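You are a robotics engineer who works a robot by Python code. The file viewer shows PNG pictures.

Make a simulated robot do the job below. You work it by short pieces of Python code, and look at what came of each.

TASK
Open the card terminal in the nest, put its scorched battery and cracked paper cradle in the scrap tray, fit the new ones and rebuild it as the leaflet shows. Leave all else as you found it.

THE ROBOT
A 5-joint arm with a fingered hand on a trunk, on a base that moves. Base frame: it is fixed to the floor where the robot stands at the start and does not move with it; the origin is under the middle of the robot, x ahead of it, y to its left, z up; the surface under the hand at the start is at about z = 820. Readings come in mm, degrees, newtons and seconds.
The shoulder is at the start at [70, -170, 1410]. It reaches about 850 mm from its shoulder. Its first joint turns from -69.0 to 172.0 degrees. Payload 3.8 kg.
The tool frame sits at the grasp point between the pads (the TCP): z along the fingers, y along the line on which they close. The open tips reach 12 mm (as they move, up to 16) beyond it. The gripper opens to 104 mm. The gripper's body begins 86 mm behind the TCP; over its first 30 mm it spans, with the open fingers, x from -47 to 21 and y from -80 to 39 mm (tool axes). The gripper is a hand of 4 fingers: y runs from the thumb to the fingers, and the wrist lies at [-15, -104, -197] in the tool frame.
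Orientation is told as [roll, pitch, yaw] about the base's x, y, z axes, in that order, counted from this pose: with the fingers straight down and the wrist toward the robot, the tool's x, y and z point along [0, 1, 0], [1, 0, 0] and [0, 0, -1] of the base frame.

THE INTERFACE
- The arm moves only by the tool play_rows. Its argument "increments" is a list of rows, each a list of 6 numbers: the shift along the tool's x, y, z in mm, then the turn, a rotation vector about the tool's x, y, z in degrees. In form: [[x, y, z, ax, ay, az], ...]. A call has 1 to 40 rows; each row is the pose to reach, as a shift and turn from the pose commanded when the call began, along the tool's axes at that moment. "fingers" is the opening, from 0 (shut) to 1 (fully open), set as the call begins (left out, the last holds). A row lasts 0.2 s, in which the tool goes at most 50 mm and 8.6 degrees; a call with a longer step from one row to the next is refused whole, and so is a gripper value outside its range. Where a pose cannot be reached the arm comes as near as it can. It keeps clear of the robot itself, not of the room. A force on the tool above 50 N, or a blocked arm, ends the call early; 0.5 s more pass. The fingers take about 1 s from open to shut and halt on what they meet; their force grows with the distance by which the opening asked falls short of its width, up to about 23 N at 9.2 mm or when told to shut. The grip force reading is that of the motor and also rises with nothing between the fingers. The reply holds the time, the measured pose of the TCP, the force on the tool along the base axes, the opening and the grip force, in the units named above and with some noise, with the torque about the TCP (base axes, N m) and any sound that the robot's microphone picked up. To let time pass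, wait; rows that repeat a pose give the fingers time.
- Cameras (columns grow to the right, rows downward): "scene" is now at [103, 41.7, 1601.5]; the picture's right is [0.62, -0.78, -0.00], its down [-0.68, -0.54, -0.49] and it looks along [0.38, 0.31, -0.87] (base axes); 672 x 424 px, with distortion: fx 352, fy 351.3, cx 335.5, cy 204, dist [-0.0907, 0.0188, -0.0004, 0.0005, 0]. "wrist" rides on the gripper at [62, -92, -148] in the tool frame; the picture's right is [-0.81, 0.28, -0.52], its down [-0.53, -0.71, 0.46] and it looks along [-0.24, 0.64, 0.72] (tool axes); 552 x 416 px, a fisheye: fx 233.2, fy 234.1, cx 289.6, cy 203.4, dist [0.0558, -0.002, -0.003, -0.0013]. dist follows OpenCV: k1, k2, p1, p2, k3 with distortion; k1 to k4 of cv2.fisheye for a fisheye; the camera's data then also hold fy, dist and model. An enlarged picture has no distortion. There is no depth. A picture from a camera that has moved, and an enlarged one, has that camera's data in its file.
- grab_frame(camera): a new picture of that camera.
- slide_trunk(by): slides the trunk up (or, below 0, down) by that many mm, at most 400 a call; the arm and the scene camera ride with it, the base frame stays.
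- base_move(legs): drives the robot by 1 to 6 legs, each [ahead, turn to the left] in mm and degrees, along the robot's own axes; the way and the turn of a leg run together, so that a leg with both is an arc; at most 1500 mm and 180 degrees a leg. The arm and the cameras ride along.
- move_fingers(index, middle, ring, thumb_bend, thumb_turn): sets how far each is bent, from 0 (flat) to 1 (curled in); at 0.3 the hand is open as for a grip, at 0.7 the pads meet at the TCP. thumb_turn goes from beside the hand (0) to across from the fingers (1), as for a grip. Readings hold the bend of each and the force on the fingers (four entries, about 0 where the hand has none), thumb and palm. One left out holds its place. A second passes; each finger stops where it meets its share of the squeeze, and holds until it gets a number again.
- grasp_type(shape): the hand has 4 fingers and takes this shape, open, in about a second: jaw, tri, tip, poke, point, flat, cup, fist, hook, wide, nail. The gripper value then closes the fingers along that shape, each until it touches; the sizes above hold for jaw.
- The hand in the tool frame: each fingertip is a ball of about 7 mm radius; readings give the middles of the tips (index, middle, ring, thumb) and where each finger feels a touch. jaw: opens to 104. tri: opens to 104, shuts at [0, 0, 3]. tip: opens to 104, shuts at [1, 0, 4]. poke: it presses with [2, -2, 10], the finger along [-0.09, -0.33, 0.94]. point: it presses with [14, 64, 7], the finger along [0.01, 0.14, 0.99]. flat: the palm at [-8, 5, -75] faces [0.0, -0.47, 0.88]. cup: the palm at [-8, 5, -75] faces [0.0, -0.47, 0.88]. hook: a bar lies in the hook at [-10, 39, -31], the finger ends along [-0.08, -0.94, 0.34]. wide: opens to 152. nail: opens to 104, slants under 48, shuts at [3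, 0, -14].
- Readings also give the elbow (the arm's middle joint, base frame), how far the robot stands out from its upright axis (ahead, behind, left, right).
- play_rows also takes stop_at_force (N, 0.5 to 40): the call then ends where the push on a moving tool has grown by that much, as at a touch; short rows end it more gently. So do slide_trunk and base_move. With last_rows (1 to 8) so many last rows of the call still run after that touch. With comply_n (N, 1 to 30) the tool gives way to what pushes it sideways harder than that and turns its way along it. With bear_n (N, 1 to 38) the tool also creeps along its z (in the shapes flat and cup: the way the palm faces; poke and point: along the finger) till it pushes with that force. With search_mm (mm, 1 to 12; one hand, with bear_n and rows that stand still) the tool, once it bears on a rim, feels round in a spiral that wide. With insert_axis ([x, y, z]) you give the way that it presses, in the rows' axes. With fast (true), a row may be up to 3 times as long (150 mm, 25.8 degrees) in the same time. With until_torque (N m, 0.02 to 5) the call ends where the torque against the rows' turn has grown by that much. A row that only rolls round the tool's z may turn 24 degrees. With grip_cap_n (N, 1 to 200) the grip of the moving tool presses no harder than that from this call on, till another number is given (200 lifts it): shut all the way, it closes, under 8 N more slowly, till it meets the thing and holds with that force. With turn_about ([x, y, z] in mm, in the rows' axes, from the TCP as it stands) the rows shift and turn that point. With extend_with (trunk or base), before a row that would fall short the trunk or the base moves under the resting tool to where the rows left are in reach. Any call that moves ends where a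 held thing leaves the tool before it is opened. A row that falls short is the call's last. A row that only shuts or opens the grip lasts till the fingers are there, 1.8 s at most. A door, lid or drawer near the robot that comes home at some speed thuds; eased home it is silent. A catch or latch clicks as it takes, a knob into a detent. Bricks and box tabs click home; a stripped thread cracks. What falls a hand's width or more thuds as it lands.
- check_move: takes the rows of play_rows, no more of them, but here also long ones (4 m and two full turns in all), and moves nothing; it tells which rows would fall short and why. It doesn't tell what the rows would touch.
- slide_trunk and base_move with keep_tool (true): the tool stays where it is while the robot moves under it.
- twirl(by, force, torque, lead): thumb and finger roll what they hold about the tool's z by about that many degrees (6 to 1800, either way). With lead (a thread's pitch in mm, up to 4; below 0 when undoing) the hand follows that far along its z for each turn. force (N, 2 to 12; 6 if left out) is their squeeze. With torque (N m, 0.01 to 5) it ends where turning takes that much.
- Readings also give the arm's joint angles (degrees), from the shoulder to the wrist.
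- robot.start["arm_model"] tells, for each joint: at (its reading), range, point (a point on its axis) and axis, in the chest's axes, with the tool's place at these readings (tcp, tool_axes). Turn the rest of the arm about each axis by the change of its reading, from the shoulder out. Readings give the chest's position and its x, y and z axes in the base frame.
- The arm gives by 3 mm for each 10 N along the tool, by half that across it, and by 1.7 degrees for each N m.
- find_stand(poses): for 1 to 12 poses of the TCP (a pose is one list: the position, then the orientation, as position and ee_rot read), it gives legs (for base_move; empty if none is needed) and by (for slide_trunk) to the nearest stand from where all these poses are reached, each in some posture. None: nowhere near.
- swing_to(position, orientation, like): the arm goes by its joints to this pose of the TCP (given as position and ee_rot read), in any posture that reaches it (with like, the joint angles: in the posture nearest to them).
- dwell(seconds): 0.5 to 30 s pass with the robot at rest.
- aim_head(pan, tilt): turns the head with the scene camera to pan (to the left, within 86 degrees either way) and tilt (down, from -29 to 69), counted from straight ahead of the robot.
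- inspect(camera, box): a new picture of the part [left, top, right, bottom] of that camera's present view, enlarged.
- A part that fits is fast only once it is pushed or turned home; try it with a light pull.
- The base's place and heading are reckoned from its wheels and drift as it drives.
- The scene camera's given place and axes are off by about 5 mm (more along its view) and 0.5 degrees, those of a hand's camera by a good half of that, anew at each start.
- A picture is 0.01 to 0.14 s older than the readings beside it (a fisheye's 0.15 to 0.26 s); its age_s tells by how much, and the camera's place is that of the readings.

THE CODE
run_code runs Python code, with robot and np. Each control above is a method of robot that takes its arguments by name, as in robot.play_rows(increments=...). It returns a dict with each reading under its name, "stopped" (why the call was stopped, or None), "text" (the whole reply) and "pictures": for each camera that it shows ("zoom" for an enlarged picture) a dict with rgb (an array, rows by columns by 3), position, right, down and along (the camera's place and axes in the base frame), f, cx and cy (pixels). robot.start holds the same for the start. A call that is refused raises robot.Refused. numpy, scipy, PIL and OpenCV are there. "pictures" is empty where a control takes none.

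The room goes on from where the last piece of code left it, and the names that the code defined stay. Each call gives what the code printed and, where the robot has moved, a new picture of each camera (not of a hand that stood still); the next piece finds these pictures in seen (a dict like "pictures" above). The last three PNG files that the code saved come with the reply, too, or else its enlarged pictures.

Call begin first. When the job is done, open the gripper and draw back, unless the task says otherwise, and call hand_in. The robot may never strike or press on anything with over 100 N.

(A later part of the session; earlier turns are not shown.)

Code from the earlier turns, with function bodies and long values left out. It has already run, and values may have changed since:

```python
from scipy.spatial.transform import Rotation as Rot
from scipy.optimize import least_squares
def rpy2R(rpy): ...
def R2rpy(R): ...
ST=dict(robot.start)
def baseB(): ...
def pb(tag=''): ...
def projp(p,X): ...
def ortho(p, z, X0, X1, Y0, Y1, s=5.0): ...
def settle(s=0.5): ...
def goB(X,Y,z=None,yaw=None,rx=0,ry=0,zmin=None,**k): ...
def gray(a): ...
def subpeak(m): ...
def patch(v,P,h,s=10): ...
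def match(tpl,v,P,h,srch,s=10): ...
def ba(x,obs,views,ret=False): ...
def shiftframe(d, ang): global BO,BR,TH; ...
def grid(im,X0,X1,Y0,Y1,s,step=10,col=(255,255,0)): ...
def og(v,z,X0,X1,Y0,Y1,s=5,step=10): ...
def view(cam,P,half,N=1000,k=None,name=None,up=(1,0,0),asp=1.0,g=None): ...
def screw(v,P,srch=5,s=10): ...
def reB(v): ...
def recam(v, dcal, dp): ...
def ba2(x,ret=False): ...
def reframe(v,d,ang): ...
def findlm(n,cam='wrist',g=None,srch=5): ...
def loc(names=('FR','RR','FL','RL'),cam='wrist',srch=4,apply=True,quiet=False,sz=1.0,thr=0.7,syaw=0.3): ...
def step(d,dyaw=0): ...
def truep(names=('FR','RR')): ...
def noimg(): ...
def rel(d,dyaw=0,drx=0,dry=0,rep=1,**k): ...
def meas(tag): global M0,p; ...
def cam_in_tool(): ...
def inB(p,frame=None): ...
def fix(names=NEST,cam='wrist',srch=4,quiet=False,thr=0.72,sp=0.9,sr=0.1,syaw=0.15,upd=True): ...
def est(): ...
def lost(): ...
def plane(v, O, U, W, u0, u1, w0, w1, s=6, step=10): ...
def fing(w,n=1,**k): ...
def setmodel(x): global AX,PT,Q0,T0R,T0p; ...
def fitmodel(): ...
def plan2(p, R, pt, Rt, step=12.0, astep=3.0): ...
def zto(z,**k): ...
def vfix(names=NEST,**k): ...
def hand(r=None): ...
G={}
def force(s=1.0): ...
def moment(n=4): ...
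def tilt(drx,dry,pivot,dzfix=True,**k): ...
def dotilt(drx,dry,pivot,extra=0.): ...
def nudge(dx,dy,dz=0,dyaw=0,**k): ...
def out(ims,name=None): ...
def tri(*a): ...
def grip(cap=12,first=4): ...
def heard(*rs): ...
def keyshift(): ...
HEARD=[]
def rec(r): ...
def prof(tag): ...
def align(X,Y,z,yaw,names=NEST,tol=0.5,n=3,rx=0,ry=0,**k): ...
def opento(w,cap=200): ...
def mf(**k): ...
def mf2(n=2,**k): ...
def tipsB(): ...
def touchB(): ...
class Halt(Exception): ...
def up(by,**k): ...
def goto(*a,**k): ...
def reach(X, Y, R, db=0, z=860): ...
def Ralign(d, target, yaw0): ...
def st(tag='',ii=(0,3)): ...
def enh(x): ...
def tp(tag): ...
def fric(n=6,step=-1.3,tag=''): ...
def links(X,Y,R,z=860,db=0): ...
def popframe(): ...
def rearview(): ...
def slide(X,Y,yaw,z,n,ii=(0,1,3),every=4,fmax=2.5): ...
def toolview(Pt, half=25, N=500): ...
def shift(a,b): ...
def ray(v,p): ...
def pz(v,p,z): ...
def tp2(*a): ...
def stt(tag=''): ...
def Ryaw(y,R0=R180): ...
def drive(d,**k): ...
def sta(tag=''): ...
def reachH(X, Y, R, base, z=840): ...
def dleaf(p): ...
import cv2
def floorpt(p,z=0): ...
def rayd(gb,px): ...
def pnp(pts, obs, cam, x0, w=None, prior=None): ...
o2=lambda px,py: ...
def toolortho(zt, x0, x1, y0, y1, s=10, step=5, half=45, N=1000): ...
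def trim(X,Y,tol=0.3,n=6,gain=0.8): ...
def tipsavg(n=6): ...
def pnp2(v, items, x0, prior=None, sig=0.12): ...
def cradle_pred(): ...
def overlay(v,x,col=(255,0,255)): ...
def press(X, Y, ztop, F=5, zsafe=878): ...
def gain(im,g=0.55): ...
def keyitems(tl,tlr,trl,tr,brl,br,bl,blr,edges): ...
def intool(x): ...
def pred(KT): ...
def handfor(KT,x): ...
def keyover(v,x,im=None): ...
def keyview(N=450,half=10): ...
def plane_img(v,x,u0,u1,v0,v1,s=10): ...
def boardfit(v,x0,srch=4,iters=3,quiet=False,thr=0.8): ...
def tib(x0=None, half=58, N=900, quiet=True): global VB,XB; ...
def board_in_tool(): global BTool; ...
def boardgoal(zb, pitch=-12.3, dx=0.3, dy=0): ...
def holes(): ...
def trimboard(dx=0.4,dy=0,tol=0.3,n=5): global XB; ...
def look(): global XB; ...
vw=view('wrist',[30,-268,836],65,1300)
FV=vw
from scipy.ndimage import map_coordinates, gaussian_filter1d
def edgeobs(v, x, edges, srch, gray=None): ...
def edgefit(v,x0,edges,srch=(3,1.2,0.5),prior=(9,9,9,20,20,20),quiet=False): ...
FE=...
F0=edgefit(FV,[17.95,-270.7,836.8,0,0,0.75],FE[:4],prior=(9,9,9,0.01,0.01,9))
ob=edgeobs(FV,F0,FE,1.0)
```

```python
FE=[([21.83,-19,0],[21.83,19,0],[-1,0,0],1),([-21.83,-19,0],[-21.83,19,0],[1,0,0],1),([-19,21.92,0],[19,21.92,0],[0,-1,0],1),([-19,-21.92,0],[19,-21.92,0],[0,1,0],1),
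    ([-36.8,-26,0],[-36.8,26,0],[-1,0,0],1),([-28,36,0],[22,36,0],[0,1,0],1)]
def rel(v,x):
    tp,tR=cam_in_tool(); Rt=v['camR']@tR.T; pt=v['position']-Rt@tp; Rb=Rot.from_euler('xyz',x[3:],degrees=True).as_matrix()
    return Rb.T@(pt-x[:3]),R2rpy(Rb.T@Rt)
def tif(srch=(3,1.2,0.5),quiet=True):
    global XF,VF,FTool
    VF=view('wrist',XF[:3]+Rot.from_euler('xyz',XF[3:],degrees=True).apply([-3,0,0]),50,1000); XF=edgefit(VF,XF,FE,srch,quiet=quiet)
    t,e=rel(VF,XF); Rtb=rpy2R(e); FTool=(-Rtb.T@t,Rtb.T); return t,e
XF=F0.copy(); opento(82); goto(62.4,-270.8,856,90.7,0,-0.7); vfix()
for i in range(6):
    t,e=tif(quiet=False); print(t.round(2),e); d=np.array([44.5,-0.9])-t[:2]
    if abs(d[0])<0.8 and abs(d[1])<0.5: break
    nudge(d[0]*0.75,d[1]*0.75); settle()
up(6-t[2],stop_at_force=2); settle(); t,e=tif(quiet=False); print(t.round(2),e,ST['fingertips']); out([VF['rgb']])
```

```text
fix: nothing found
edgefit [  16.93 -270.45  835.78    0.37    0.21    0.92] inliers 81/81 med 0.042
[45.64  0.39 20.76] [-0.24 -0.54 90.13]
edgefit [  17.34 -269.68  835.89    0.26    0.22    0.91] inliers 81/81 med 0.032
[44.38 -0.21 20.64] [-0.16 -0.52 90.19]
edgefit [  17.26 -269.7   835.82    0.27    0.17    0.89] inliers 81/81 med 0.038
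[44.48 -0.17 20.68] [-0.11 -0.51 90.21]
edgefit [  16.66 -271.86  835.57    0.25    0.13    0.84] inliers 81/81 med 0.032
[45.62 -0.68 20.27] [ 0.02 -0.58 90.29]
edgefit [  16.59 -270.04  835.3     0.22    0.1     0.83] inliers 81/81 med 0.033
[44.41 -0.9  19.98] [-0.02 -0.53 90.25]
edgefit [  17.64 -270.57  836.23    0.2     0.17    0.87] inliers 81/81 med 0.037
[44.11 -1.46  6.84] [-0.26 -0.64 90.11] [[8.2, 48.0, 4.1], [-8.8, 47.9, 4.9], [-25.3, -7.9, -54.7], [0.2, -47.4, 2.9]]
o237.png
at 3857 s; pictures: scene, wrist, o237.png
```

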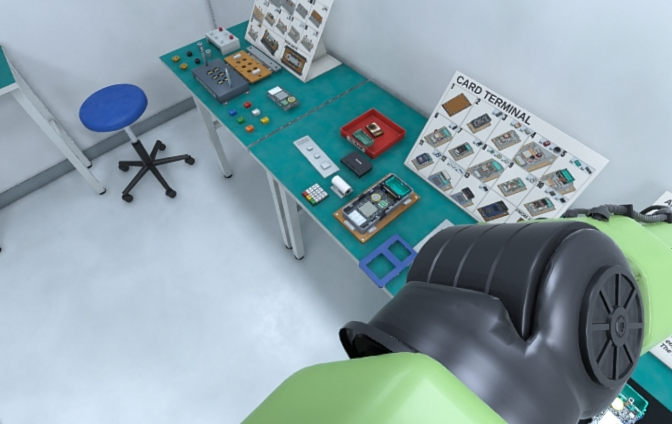

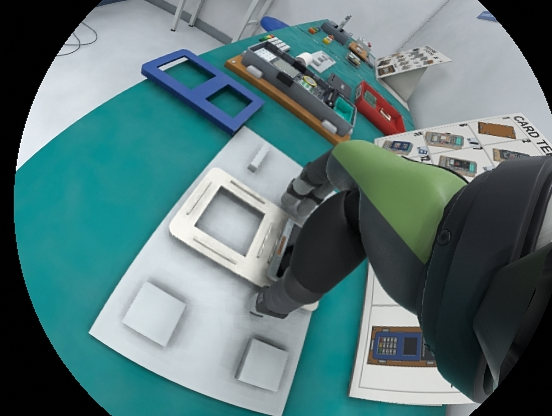

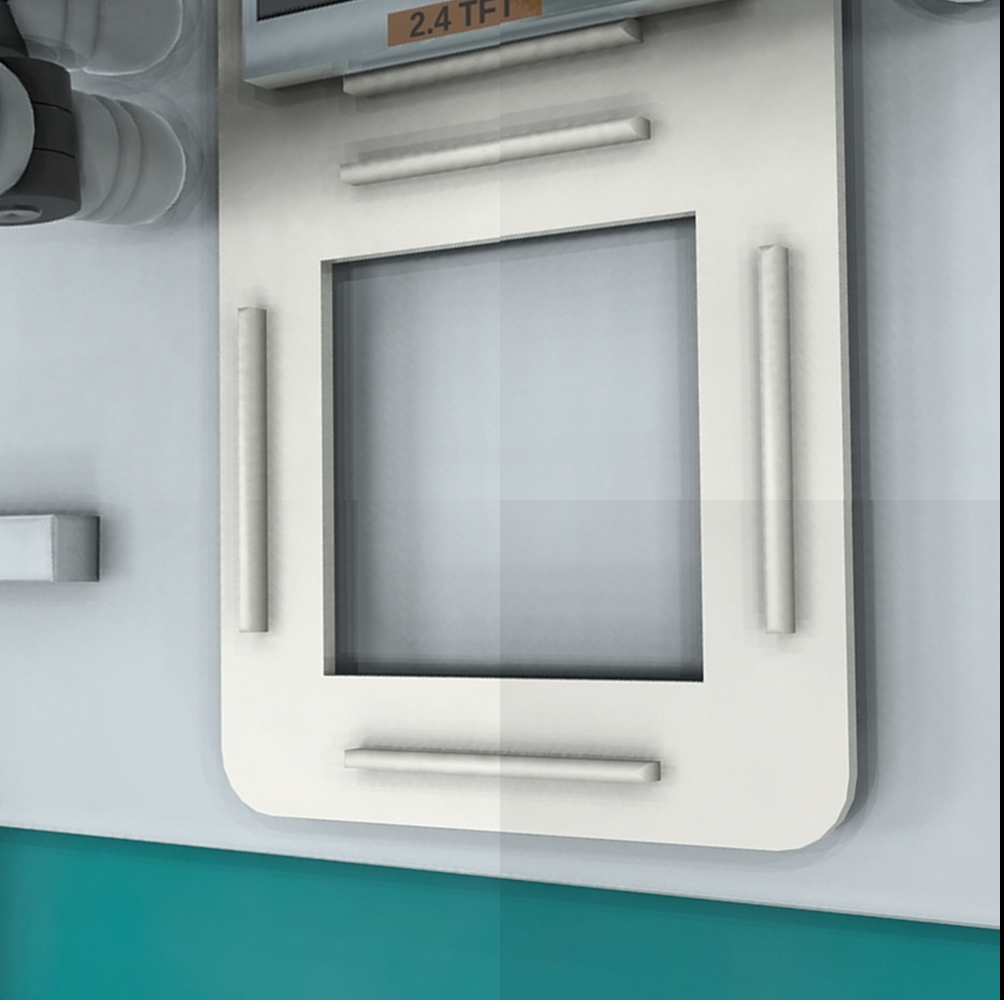

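```python
up(2.8-t[2]); settle(); t,e=tif(); print(t.round(2),e)
grip(5,2.5); t,e=tif(); print(t.round(2),e)
for i in range(3):
    up(3,stop_at_force=3); f=force(0.6); XF[2]+=3; t,e=tif(quiet=False); print(t.round(2),e,'F',f,ST['finger forces'],ST['width'])
print(ST['fingertips'],ST.get('touch')); out([VF['rgb']])
```

```text
[44.25 -1.58  2.44] [-0.29 -0.69 90.11]
w 68.4 ff 4.5 [2.0, 2.6, 0.0, 0.1, 4.5, 0.0] tips [[9.1, 41.4, 4.7], [-8.5, 42.0, 4.1], [-24.9, -5.5, -63.6], [0.3, -40.9, 2.7]] F [-0.2, 0.1, 0.2] M [0.01, -0.01, -0.01]
touch [[8.2, 36.7, 4.1], [-8.6, 36.2, 4.3], None, [-0.3, -36.1, 2.7]] F [-0.1  -0.24 -0.15]
[44.26 -0.7   2.26] [-0.51 -0.49 90.13]
edgefit [  15.8  -271.59  839.94    0.24    1.58    1.12] inliers 81/81 med 0.037
[44.24 -0.69  2.22] [-1.38 -0.49 90.15] F [-0.09 -0.29 -0.13] [1.8, 2.4, 0.0, 0.0, 4.4, 0.0] 68.4
edgefit [  16.36 -271.06  843.62    0.44    1.54    1.11] inliers 81/81 med 0.034
[44.21 -0.79  2.39] [-1.46 -0.44 90.1 ] F [-0.36 -0.12 -0.12] [1.9, 2.5, 0.0, 0.0, 4.4, 0.0] 68.4
edgefit [  17.35 -270.71  846.78    0.15    1.57    1.18] inliers 81/81 med 0.025
[44.23 -0.65  2.13] [-1.43 -0.58 90.12] F [ 0.19 -0.18 -0.51] [2.0, 2.5, 0.0, 0.0, 4.5, 0.1] 68.4
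[[9.1, 41.4, 4.7], [-8.5, 42.0, 4.1], [-24.9, -5.5, -63.6], [0.3, -40.9, 2.7]] [[8.5, 36.5, 3.9], [-9.6, 36.0, 4.1], None, [-0.1, -34.6, 3.2]]
o238.png
at 3867 s; pictures: scene, wrist, o238.png
```

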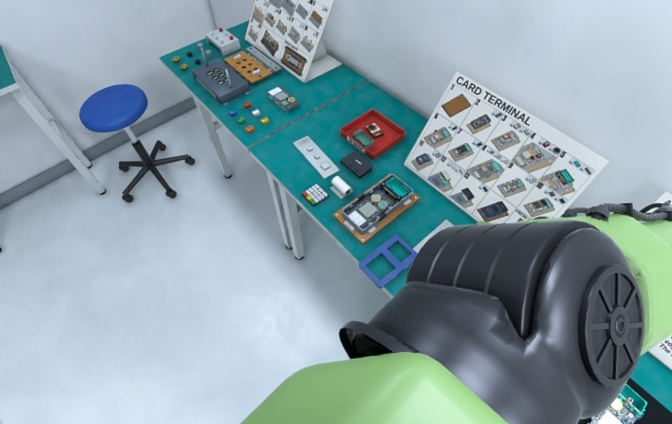

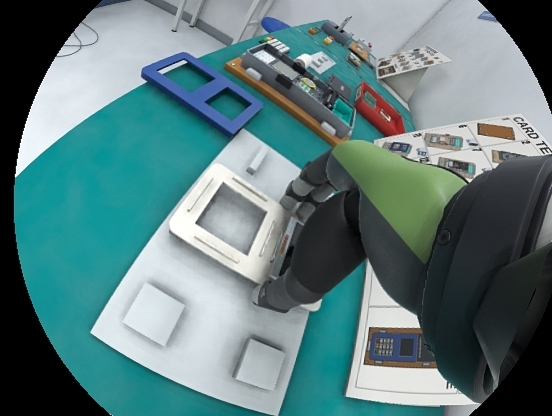

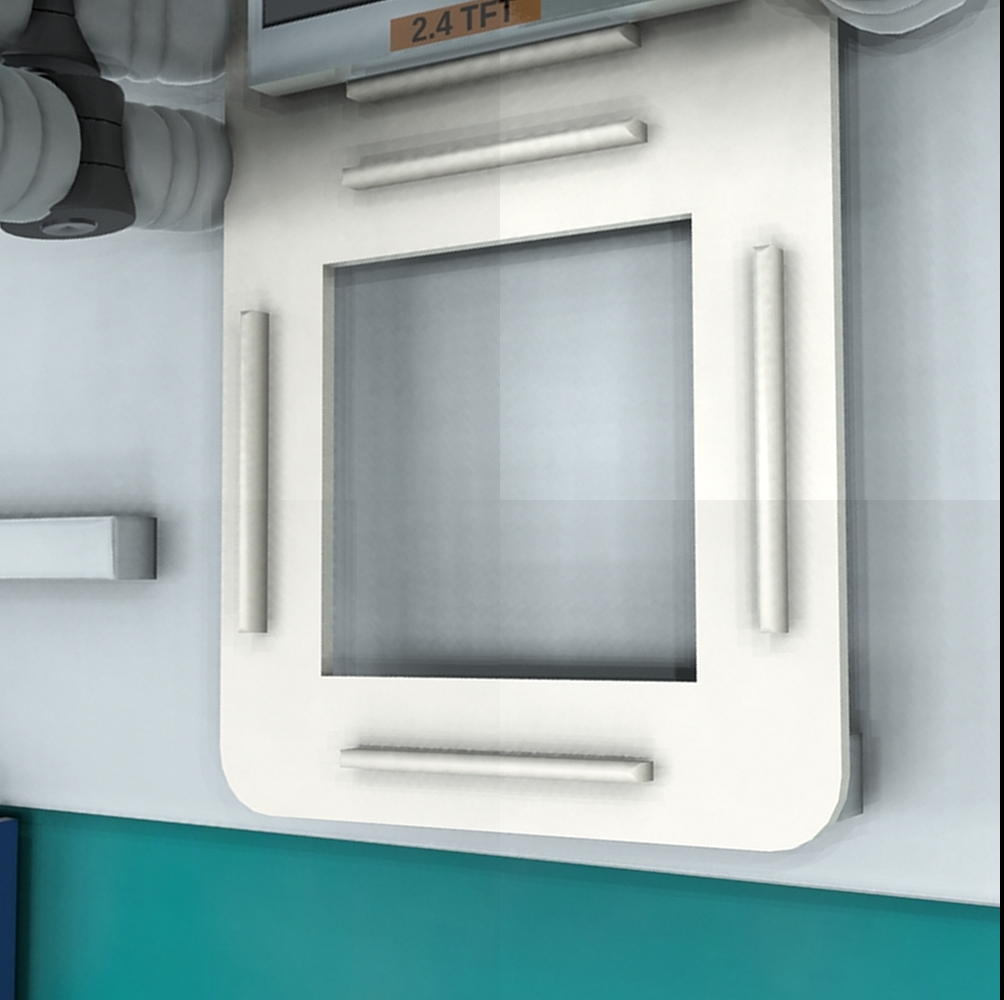

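```python
def framegoal(zfront,pitch=-11,xfront=-95.2,y=-0.45):
    # zfront: height of the underside at the front edge; xfront: the front top edge
    Rm=Rot.from_euler('xyz',[0,pitch,0],degrees=True).as_matrix(); a=Rm@[-36.8,0,0]; b=Rm@[-36.8,0,-2.5]
    return handfor(FTool,np.r_[xfront-a[0],y,zfront-b[2],0,pitch,0])
T,e=framegoal(850.5); print(T,e)
up(34); goto(30,-130,885,90,step=8); vfix(); goto(T[0],-30,895,90,step=8); vfix(); goto(T[0]+0.5,T[1],892,e[2],e[0],e[1],step=6,astep=1.5); vfix(); vfix(); XF=pred(FTool); print(XF.round(2)); t,e=tif(quiet=False); print(t.round(2),e); stt('over')
out([VF['rgb']])
```

```text
[-16.06  -1.1  870.51] [-12.43  -0.55  90.23]
fix ['FR'] err 0.00 d [-0.14  0.07  0.11  0.01  0.01  0.01] TCP [  29.87 -128.42  885.05] rpy [ 0.26 -0.34 90.2 ]
fix ['FR', 'RR'] err 0.01 d [-0.02  0.09 -0.48 -0.    0.01  0.04] TCP [-17.47 -29.33 894.78] rpy [-0.12 -0.03 90.2 ]
fix ['FR', 'RR', 'FL'] err 0.01 d [-0.66 -0.09 -1.   -0.04  0.03  0.01] TCP [-15.56  -1.59 891.79] rpy [-12.12  -0.35  90.14]
fix ['FR', 'RR', 'FL'] err 0.01 d [-0.77 -0.   -0.69 -0.02  0.04  0.01] TCP [-15.6   -1.67 891.84] rpy [-12.11  -0.36  90.14]
[-58.67  -0.98 881.55  -0.2  -10.68  -0.05]
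edgefit [-58.66  -0.86 881.57  -0.07 -10.47  -0.15] inliers 81/81 med 0.030
[44.22 -0.69  2.27] [-1.63 -0.47 90.22]
over w 68.4 tcp [-15.6  -1.7 891.8] F [ 0.18 -0.04 -0.54] ff [1.9, 4.4] tips [[-23.6, 39.8, 885.6], [-15.2, -42.6, 888.9]] touch [[-24.2, 35.4, 886.3], [-6.7, 34.3, 889.3], None, [-15.2, -37.1, 888.7]]
o239.png
at 3884 s; pictures: scene, wrist, o239.png
```

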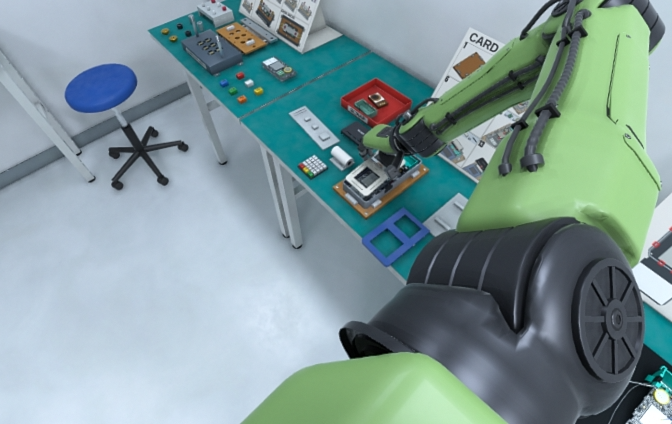

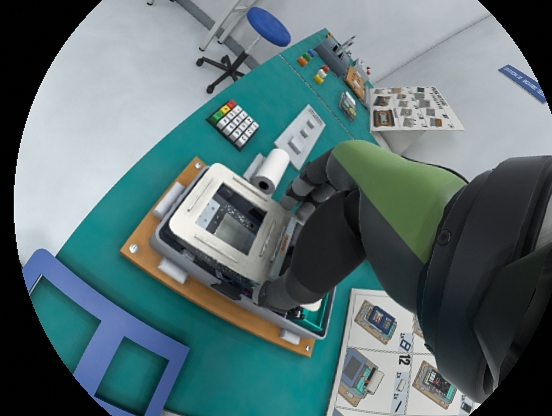

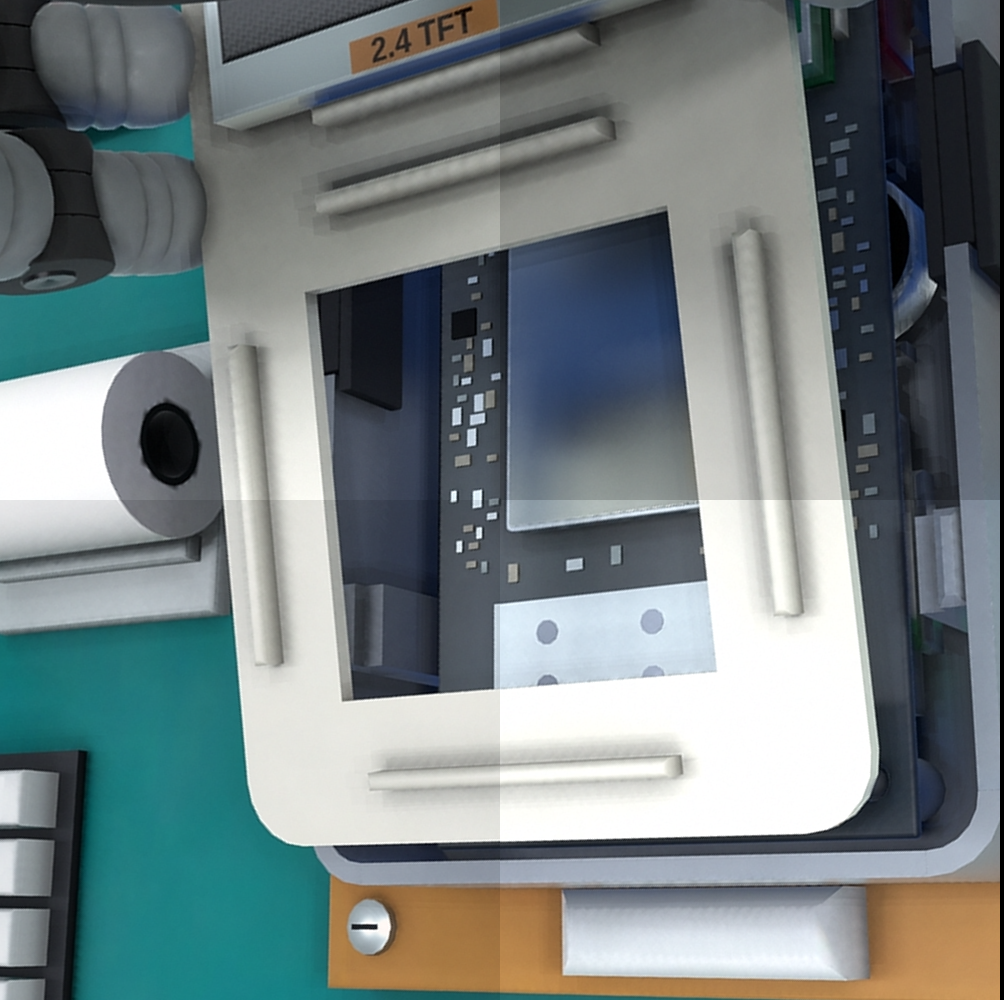

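```python
def frontedge():
    Rm=Rot.from_euler('xyz',XF[3:],degrees=True).as_matrix(); return XF[:3]+Rm@[-36.8,0,0],XF[:3]+Rm@[-36.8,0,-2.5]
def flook(quiet=True):
    global XF
    vfix(quiet=True); XF=pred(FTool); t,e=tif((1.5,0.6)); a,b=frontedge(); 
    if not quiet: print('front top',a.round(2),'under z %.2f'%b[2],'rpy',XF[3:].round(2),'tcp',est()[0].round(1),'rel',t.round(2),e,'F',force(0.5))
    return a,b
def trimframe(xf,y,tol=0.3,n=6):
    for i in range(n):
        a,b=flook(); d=np.array([xf,y])-a[:2]; da=-XF[5]
        if np.abs(d).max()<tol and abs(da)<0.25: break
        da=da if abs(da)>0.2 else 0
        nudge(d[0]*0.75,d[1]*0.75+np.radians(da)*80,0,da)
    return flook(False)
a,b=flook(False); up(859.5-b[2],stop_at_force=1.5); a,b=trimframe(-95.1,-0.45)
vw=view('wrist',[-80,-5,857],48,1200); out([og(vw,857.6,-102,-55,-46,46,13,2)])
```

```text
front top [-94.89  -0.81 874.89] under z 872.43 rpy [ -0.06 -10.5   -0.15] tcp [-15.6  -1.7 891.9] rel [44.22 -0.69  2.26] [-1.61 -0.46 90.22] F [-0.13 -0.01 -0.61]
front top [-94.71  -0.08 862.36] under z 859.90 rpy [  0.1  -10.64  -0.16] tcp [-15.5  -1.  879.6] rel [44.22 -0.71  2.29] [-1.67 -0.46 90.2 ] F [0.23 0.03 0.12]
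o240.png
at 3894 s; pictures: scene, wrist, o240.png
```

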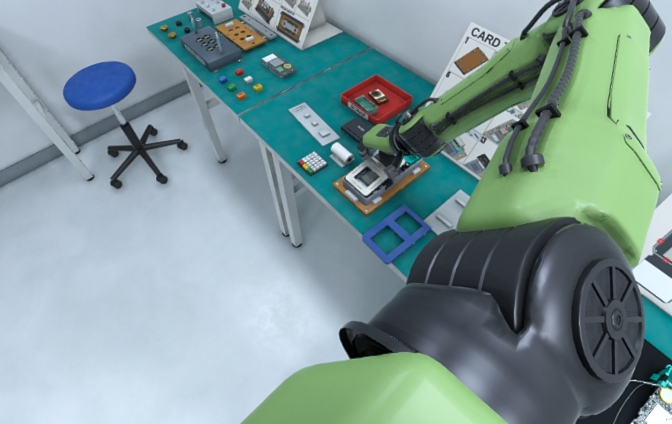

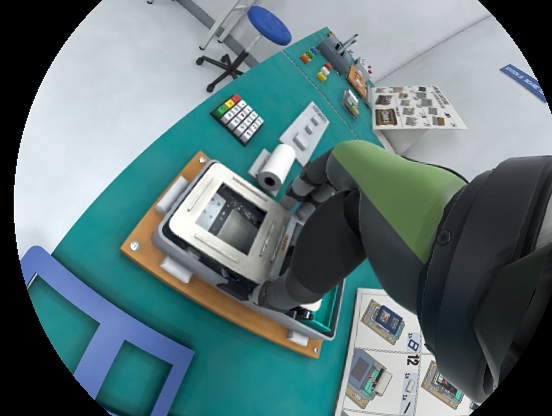

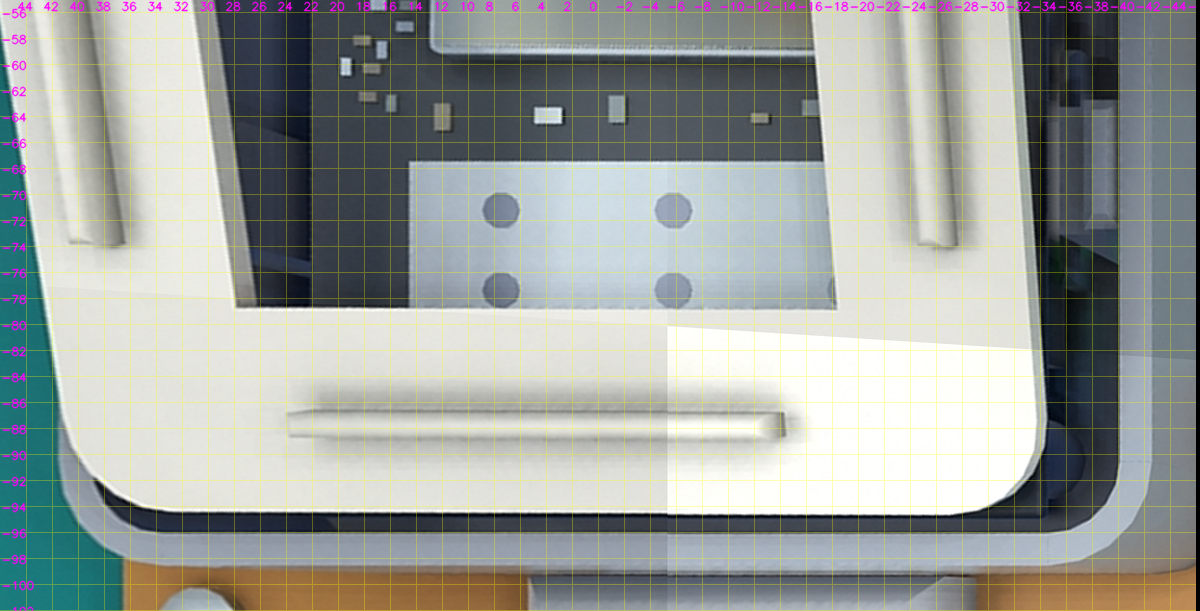

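```python
up(-4.5,stop_at_force=1.5); a,b=trimframe(-95.5,-0.45,tol=0.25)
for i in range(4):
    r=up(-1.3,stop_at_force=1.5); a,b=flook(False); f=force(0.6)
    if r['stopped'] or f[2]>0.6: break
print(ST['finger forces'],touchB())
vw=view('wrist',[-70,-5,857],50,1200); out([vw['rgb']])
```

```text
front top [-95.48   0.05 857.4 ] under z 854.95 rpy [  0.16 -10.66  -0.18] tcp [-16.3  -0.9 874.6] rel [44.22 -0.71  2.28] [-1.67 -0.46 90.21] F [-0.05  0.29 -0.5 ]
front top [-95.16   0.01 856.13] under z 853.67 rpy [  0.26 -10.67  -0.21] tcp [-16.   -1.  873.4] rel [44.21 -0.72  2.3 ] [-1.67 -0.45 90.21] F [-0.25  0.14 -0.44]
front top [-95.51  -0.65 854.74] under z 852.28 rpy [  0.23 -10.65  -0.2 ] tcp [-16.3  -1.7 872. ] rel [44.21 -0.75  2.35] [-1.71 -0.44 90.19] F [0.32 0.12 0.06]
front top [-95.78   0.1  853.41] under z 850.96 rpy [  0.37 -10.68  -0.14] tcp [-16.8  -1.  870.9] rel [44.09 -0.91  2.59] [-1.63 -0.26 90.18] F [ 0.19 -0.18 -0.46]
front top [-95.48   0.01 852.27] under z 849.81 rpy [  0.26 -10.54  -0.14] tcp [-16.3  -1.  869.4] rel [44.16 -0.79  2.41] [-1.82 -0.41 90.14] F [-0.25  0.34 -0.48]
[1.9, 2.5, 0.0, 0.0, 4.5, 0.0] [array([-24.2,  35.6, 863.5]), array([ -6.2,  34.5, 867.5]), None, array([-15.7, -36.5, 865.9])]
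o241.png
at 3911 s; pictures: scene, wrist, o241.png
```

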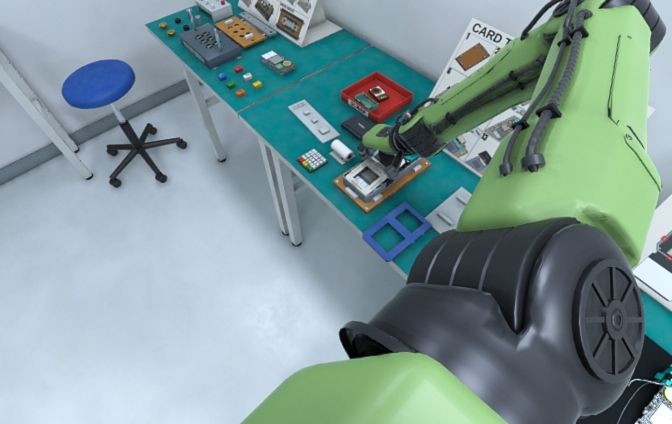

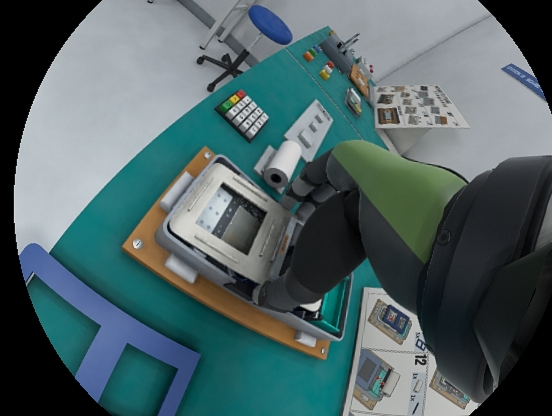

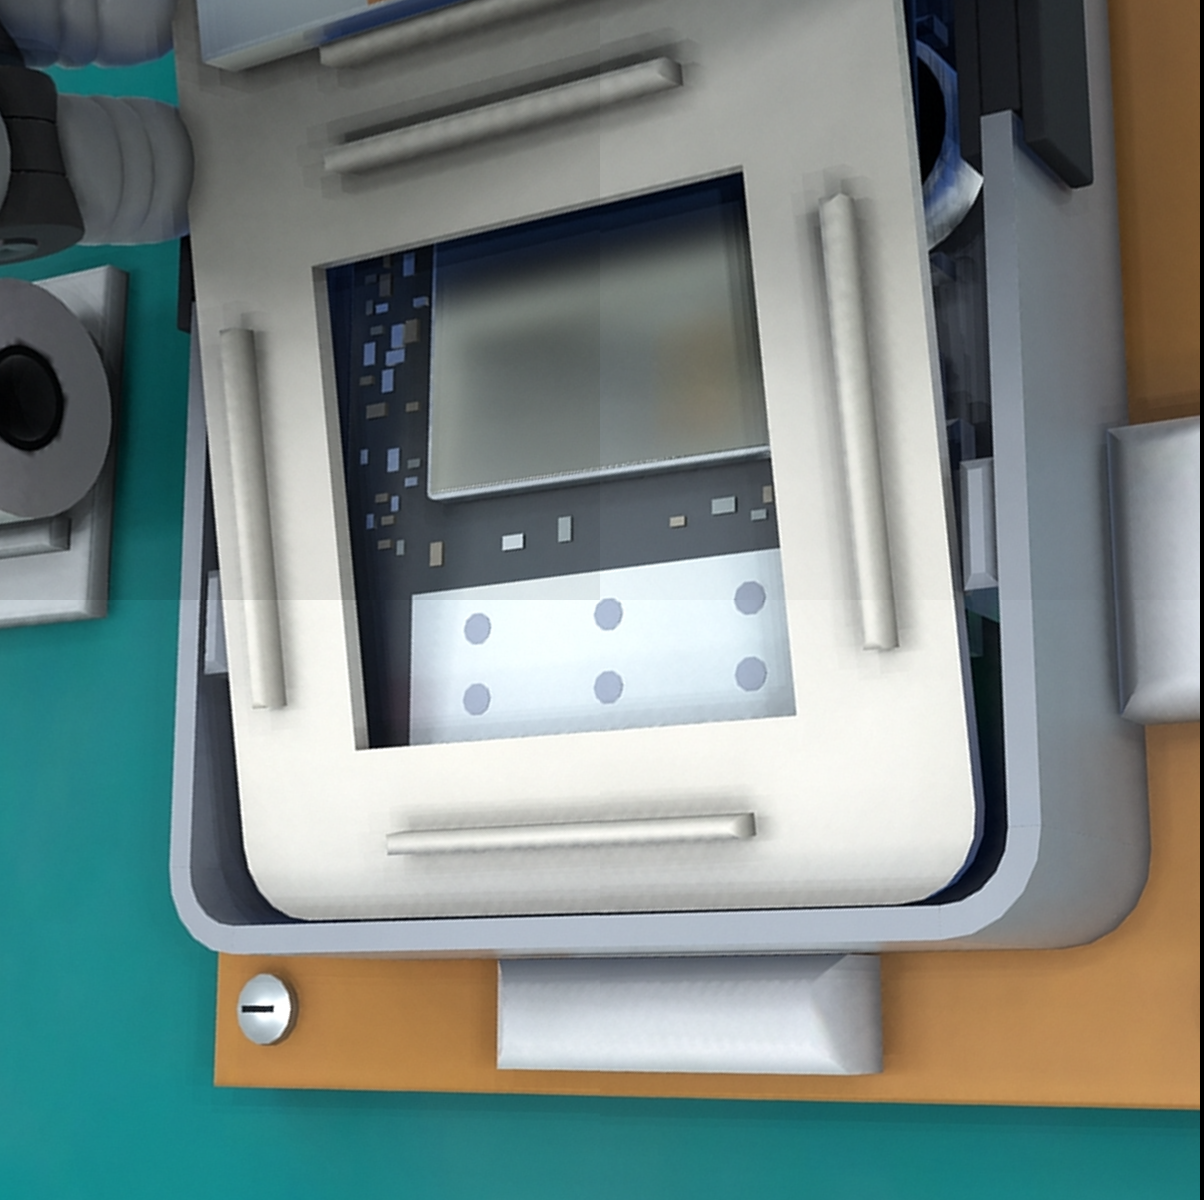

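```python
for i in range(3):
    r=up(-0.9,stop_at_force=1.5); a,b=flook(False); f=force(0.6)
    if r['stopped'] or f[2]>0.3: break
print(ST['finger forces'],touchB()); n=len(HEARD)
opento(77); stt('open'); up(10); print(HEARD[n:]); vfix(quiet=True)
XF=np.array([-58.8,-0.45,856.4,0,0,0.]); tif(quiet=False); up(20); goto(20,45,898,90); vfix()
vw=view('wrist',[-30,0,856],82,1400,k=4); out([og(vw,856.4,-102,45,-48,48,8,5)])
```

```text
front top [-95.47   0.08 852.42] under z 849.96 rpy [ 0.33 -9.54 -0.12] tcp [-16.1  -0.9 868.3] rel [44.11 -0.86  2.53] [-2.81 -0.39 90.14] F [ 0.01 -0.42  0.17]
front top [-95.42   0.12 852.35] under z 849.89 rpy [ 0.33 -9.5  -0.12] tcp [-16.   -0.9 868.3] rel [44.12 -0.88  2.61] [-2.84 -0.4  90.14] F [ 0.18 -0.24  0.32]
t 3916.3 pos [521.8, 178.6, 866.2] rot [-12.3, -0.8, 97.5] F [-0.7, -0.6, 1.3] w 68.5 h 1279.7 q [-54.9, 102.3, 102.6, -25.1, 98.1] stop the force on the tool changed by as much as was asked; the commanded pose is now the measured one
front top [-95.48   0.42 852.75] under z 850.28 rpy [ 0.51 -8.54 -0.05] tcp [-16.   -0.7 867.7] rel [43.98 -1.04  2.94] [-3.81 -0.27 90.07] F [-0.04  0.1   1.38]
[3.1, 2.4, 0.1, 0.0, 4.9, 0.0] [array([-23.6,  39.4, 860.2]), array([ -6.3,  35.8, 865. ]), None, array([-15.6, -37.3, 862.3])]
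open w 77.1 tcp [-16.   -0.7 867.7] F [0.03 0.33 0.78] ff [0.6, 0.1] tips [[-23.6, 45.5, 861.6], [-14.7, -46.4, 864.7]] touch [[-23.3, 44.1, 856.0], None, None, None]
[]
edgefit [-58.76  -0.91 857.57  -0.28  -0.15   0.03] inliers 81/81 med 0.018
fix ['FR', 'RR'] err 0.01 d [ 0.23  1.37 -0.39  0.06 -0.01  0.03] TCP [ 20.66  45.57 897.95] rpy [-0.12  0.06 90.11]
o242.png
at 3926 s; pictures: scene, wrist, o242.png
```

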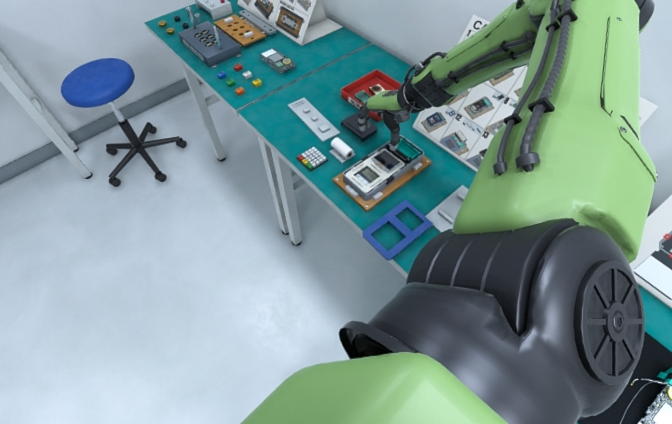

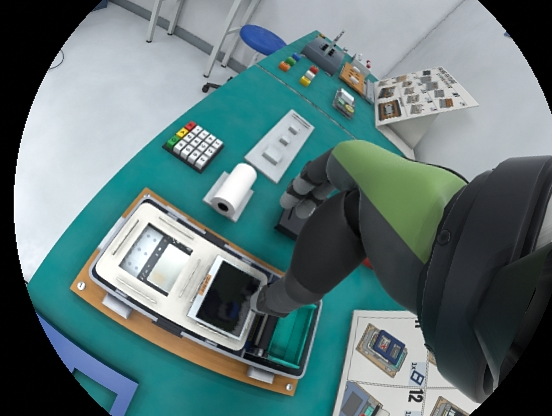

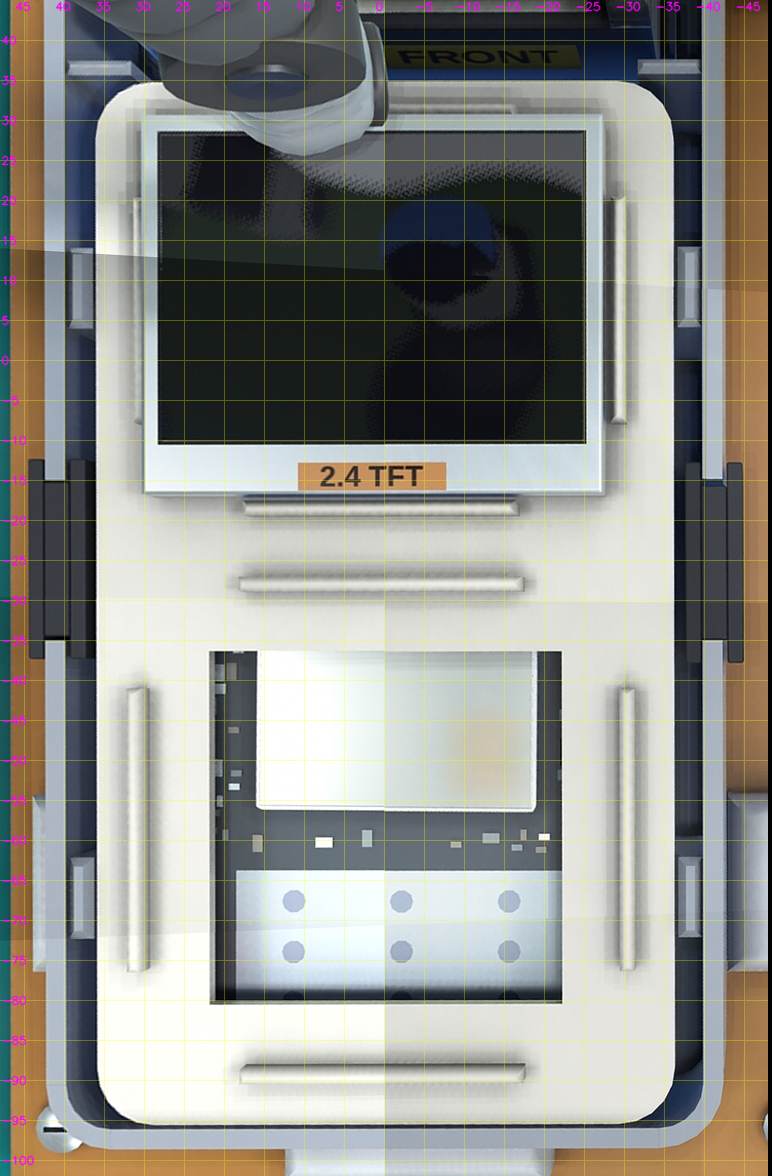

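```python
rec(robot.grasp_type(shape='poke')); settle(1); print(ST['fingertips'][0])
h=press(-27,-1,858); zto(890); noimg()
```

```text
[3.3, 1.1, 3.3]
trim [-23.3   -1.55 877.54] [ 0.23 -0.31 90.09] steps 0
   >> 3933.3 heard: snap
t 3933.3 pos [515.1, 177.6, 869.2] rot [0.3, -0.3, 97.4] F [0.2, 0.9, 2.3] w 0.0 h 1284.6 q [-53.1, 99.2, 95.8, -8.0, 102.5] stop the force on the tool changed by as much as was asked; the commanded pose is now the measured one
   !! heard: snap
pressed at z 859.7 F [-0.28 -0.03  2.79] touch [array([-28.1,   1.6, 859.5]), None, None, None] heard [(3933.3, 'heard: snap')]
at 3935 s; pictures: scene, wrist, a.png
```

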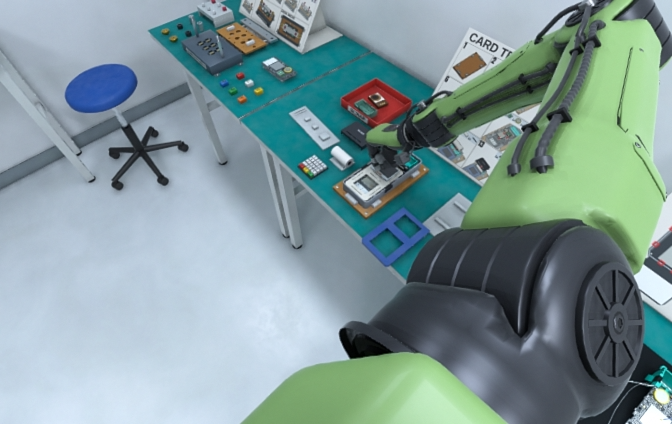

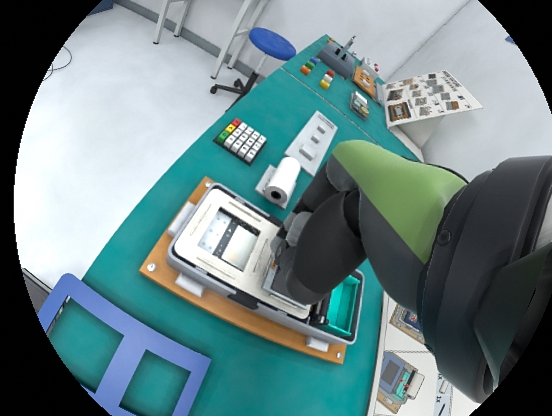

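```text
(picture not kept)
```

```python
h=press(-13,-1,861,F=4.5,zsafe=882); h=press(49.7,0,854.5,F=4.5,zsafe=882); zto(890); noimg(); print(G['keypad'],G['keypad_tab'])
```

```text
trim [-10.32  -0.69 882.18] [-0.08  0.06 90.13] steps 1
t 3940.6 pos [527.1, 179.7, 870.3] rot [-0.2, 0.0, 97.3] F [1.0, -0.3, 2.4] w 0.0 h 1287.0 q [-53.5, 99.5, 93.4, -5.8, 102.5] stop the force on the tool changed by as much as was asked; the commanded pose is now the measured one
pressed at z 860.7 F [ 0.62 -0.05  3.82] touch [array([-15.4,   1.4, 859.2]), None, None, None] heard []
trim [ 52.91   2.49 883.33] [-0.18  0.04 90.13] steps 2
t 3948.6 pos [588.1, 189.8, 871.7] rot [-0.1, 0.1, 97.4] F [-0.4, 0.1, 1.0] w 0.0 h 1275.9 q [-53.5, 98.7, 80.4, 7.1, 101.8] stop the force on the tool changed by as much as was asked; the commanded pose is now the measured one
early tcp [ 52.9   2.5 872.3] F [-0.69 -0.01  1.69] ff [1.4, 0.0, 0.1, 0.1, 0.0, 0.0] tips [[50.8, 4.0, 869.1], [61.7, -1.8, 919.2]] touch [[48.2, 6.0, 860.5], None, None, None]
(array([-36.01,   0.15, 868.47]), array([[-1.  , -0.02,  0.  ],
       [-0.02,  1.  ,  0.03],
       [-0.01,  0.03, -1.  ]])) (array([-82.27, 146.88, 834.22]), array([[-1.  , -0.  ,  0.  ],
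       [-0.  ,  1.  ,  0.02],
       [-0.  ,  0.02, -1.  ]]))
at 3950 s; pictures: scene, wrist, a.png
```

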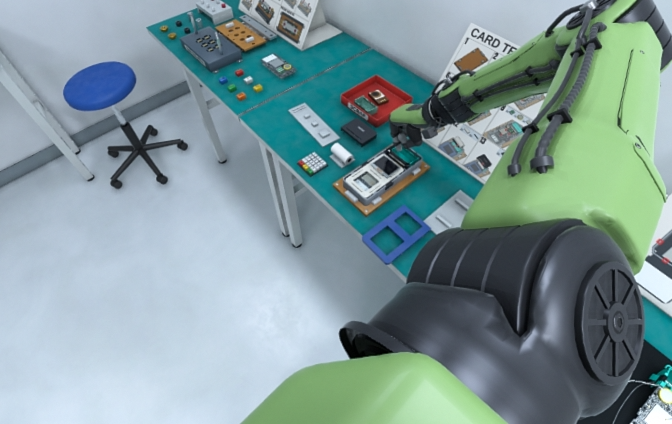

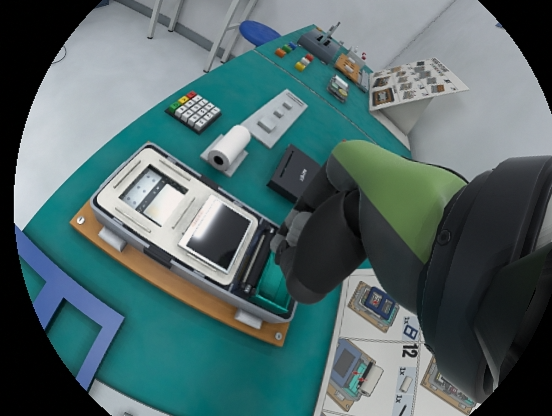

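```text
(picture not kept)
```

```python
R90=rpy2R([0,0,90]); print(baseB())
for db in (0,60,120,180):
    print(db,[(n,)+tuple(reach(x,y,R90,db,z)[1:])+(reach(x,y,R90,db,z)[0][[0,1,4]].tolist(),) for n,x,y,z in (('kp',-103,141,832),('kseat',-58,0,868),('top',-110,-135,832),('roll',-35,112,846),('cover',60,150,839),('cseat',68,0,870))])
print(G['top'],G['top_tab'],G['cover'],G['cover_tab'])
```

```text
[-492.47 -440.84   94.32]
0 [('kp', 1148, True, [-55.0, 133.0, 136.0]), ('kseat', 1280, True, [-54.0, 102.0, 105.0]), ('top', 1333, True, [-52.0, 66.0, 70.0]), ('roll', 1178, True, [-55.0, 122.0, 125.0]), ('cover', 1085, True, [-55.0, 123.0, 126.0]), ('cseat', 1273, True, [-53.0, 98.0, 101.0])]
60 [('kp', 1187, True, [-55.0, 123.0, 126.0]), ('kseat', 1324, True, [-53.0, 87.0, 90.0]), ('top', 1396, True, [-51.0, 51.0, 54.0]), ('roll', 1224, True, [-54.0, 111.0, 114.0]), ('cover', 1159, True, [-54.0, 113.0, 117.0]), ('cseat', 1319, True, [-53.0, 88.0, 91.0])]
120 [('kp', 1222, True, [-54.0, 110.0, 113.0]), ('kseat', 1372, True, [-52.0, 72.0, 75.0]), ('top', 1450, True, [-50.0, 40.0, 43.0]), ('roll', 1268, True, [-53.0, 98.0, 101.0]), ('cover', 1216, True, [-54.0, 103.0, 106.0]), ('cseat', 1361, True, [-53.0, 78.0, 81.0])]
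180 [('kp', 1261, True, [-53.0, 95.0, 98.0]), ('kseat', 1423, True, [-52.0, 59.0, 62.0]), ('top', 1490, True, [-49.0, 34.0, 37.0]), ('roll', 1313, True, [-53.0, 85.0, 88.0]), ('cover', 1264, True, [-53.0, 93.0, 96.0]), ('cseat', 1398, True, [-52.0, 69.0, 72.0])]
(array([-70.22,   0.02, 866.26]), array([[-1.,  0., -0.],
       [ 0.,  1.,  0.],
       [ 0.,  0., -1.]])) (array([-136.5, -135. ,  833. ]), array([[-1.,  0.,  0.],
       [ 0.,  1.,  0.],
       [ 0.,  0., -1.]])) (array([ 68.46,   0.32, 872.17]), array([[-1.,  0., -0.],
       [ 0.,  1., -0.],
       [ 0., -0., -1.]])) (array([ 60.26, 150.37, 839.08]), array([[-1.  , -0.  , -0.01],
       [-0.  ,  1.  , -0.  ],
       [ 0.01, -0.  , -1.  ]]))
at 3950 s; pictures: none, as the robot has not moved
```

```python
goto(0,-30,895,90); drive(80); vfix(srch=8,sp=4,syaw=0.6); vfix(); print(links(-103,141,R90,832))
rec(robot.grasp_type(shape='tip')); opento(80)
goto(-95,145,872,90); vfix(); vfix(); p,R=est()
vw=view('wrist',[-103,141,828],45,1100); KV=vw
out([og(vw,830.2,-140,-68,105,178,13,5)])
```

```text
t 3955.2 pos [525.0, 228.0, 895.0] rot [-0.1, 0.1, 97.4] F [0.2, 0.5, 0.1] w 0.0 h 1331.8 q [-53.3, 93.0, 92.6, -5.0, 96.0] stop None
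base [-494.54 -362.24   93.92]
fix ['FR', 'RR', 'FL'] err 0.03 d [-0.57  0.12 -0.08  0.02  0.01  0.18] TCP [ -6.08  49.63 895.03] rpy [-0.12  0.08 90.21]
fix ['FR', 'RR', 'FL'] err 0.02 d [ 0.19  0.21  0.13  0.02 -0.    0.04] TCP [ -6.09  49.59 895.  ] rpy [-0.14  0.07 90.2 ]
(array([-54., 119., 103., -16., 122.]), [[-332, -282, 1199], [-45, -110, 1270], [-88, 37, 1029], [-88, 69, 985]])
fix ['FL', 'RL'] err 0.01 d [-0.43  0.26  0.78  0.01 -0.04 -0.04] TCP [-95.36 146.36 872.96] rpy [-0.11 -0.03 90.25]
fix ['FL', 'RL'] err 0.01 d [-0.35  0.37  0.57  0.01 -0.03 -0.03] TCP [-95.33 146.27 872.92] rpy [-0.1  -0.03 90.24]
o243.png
at 3966 s; pictures: scene, wrist, o243.png
```

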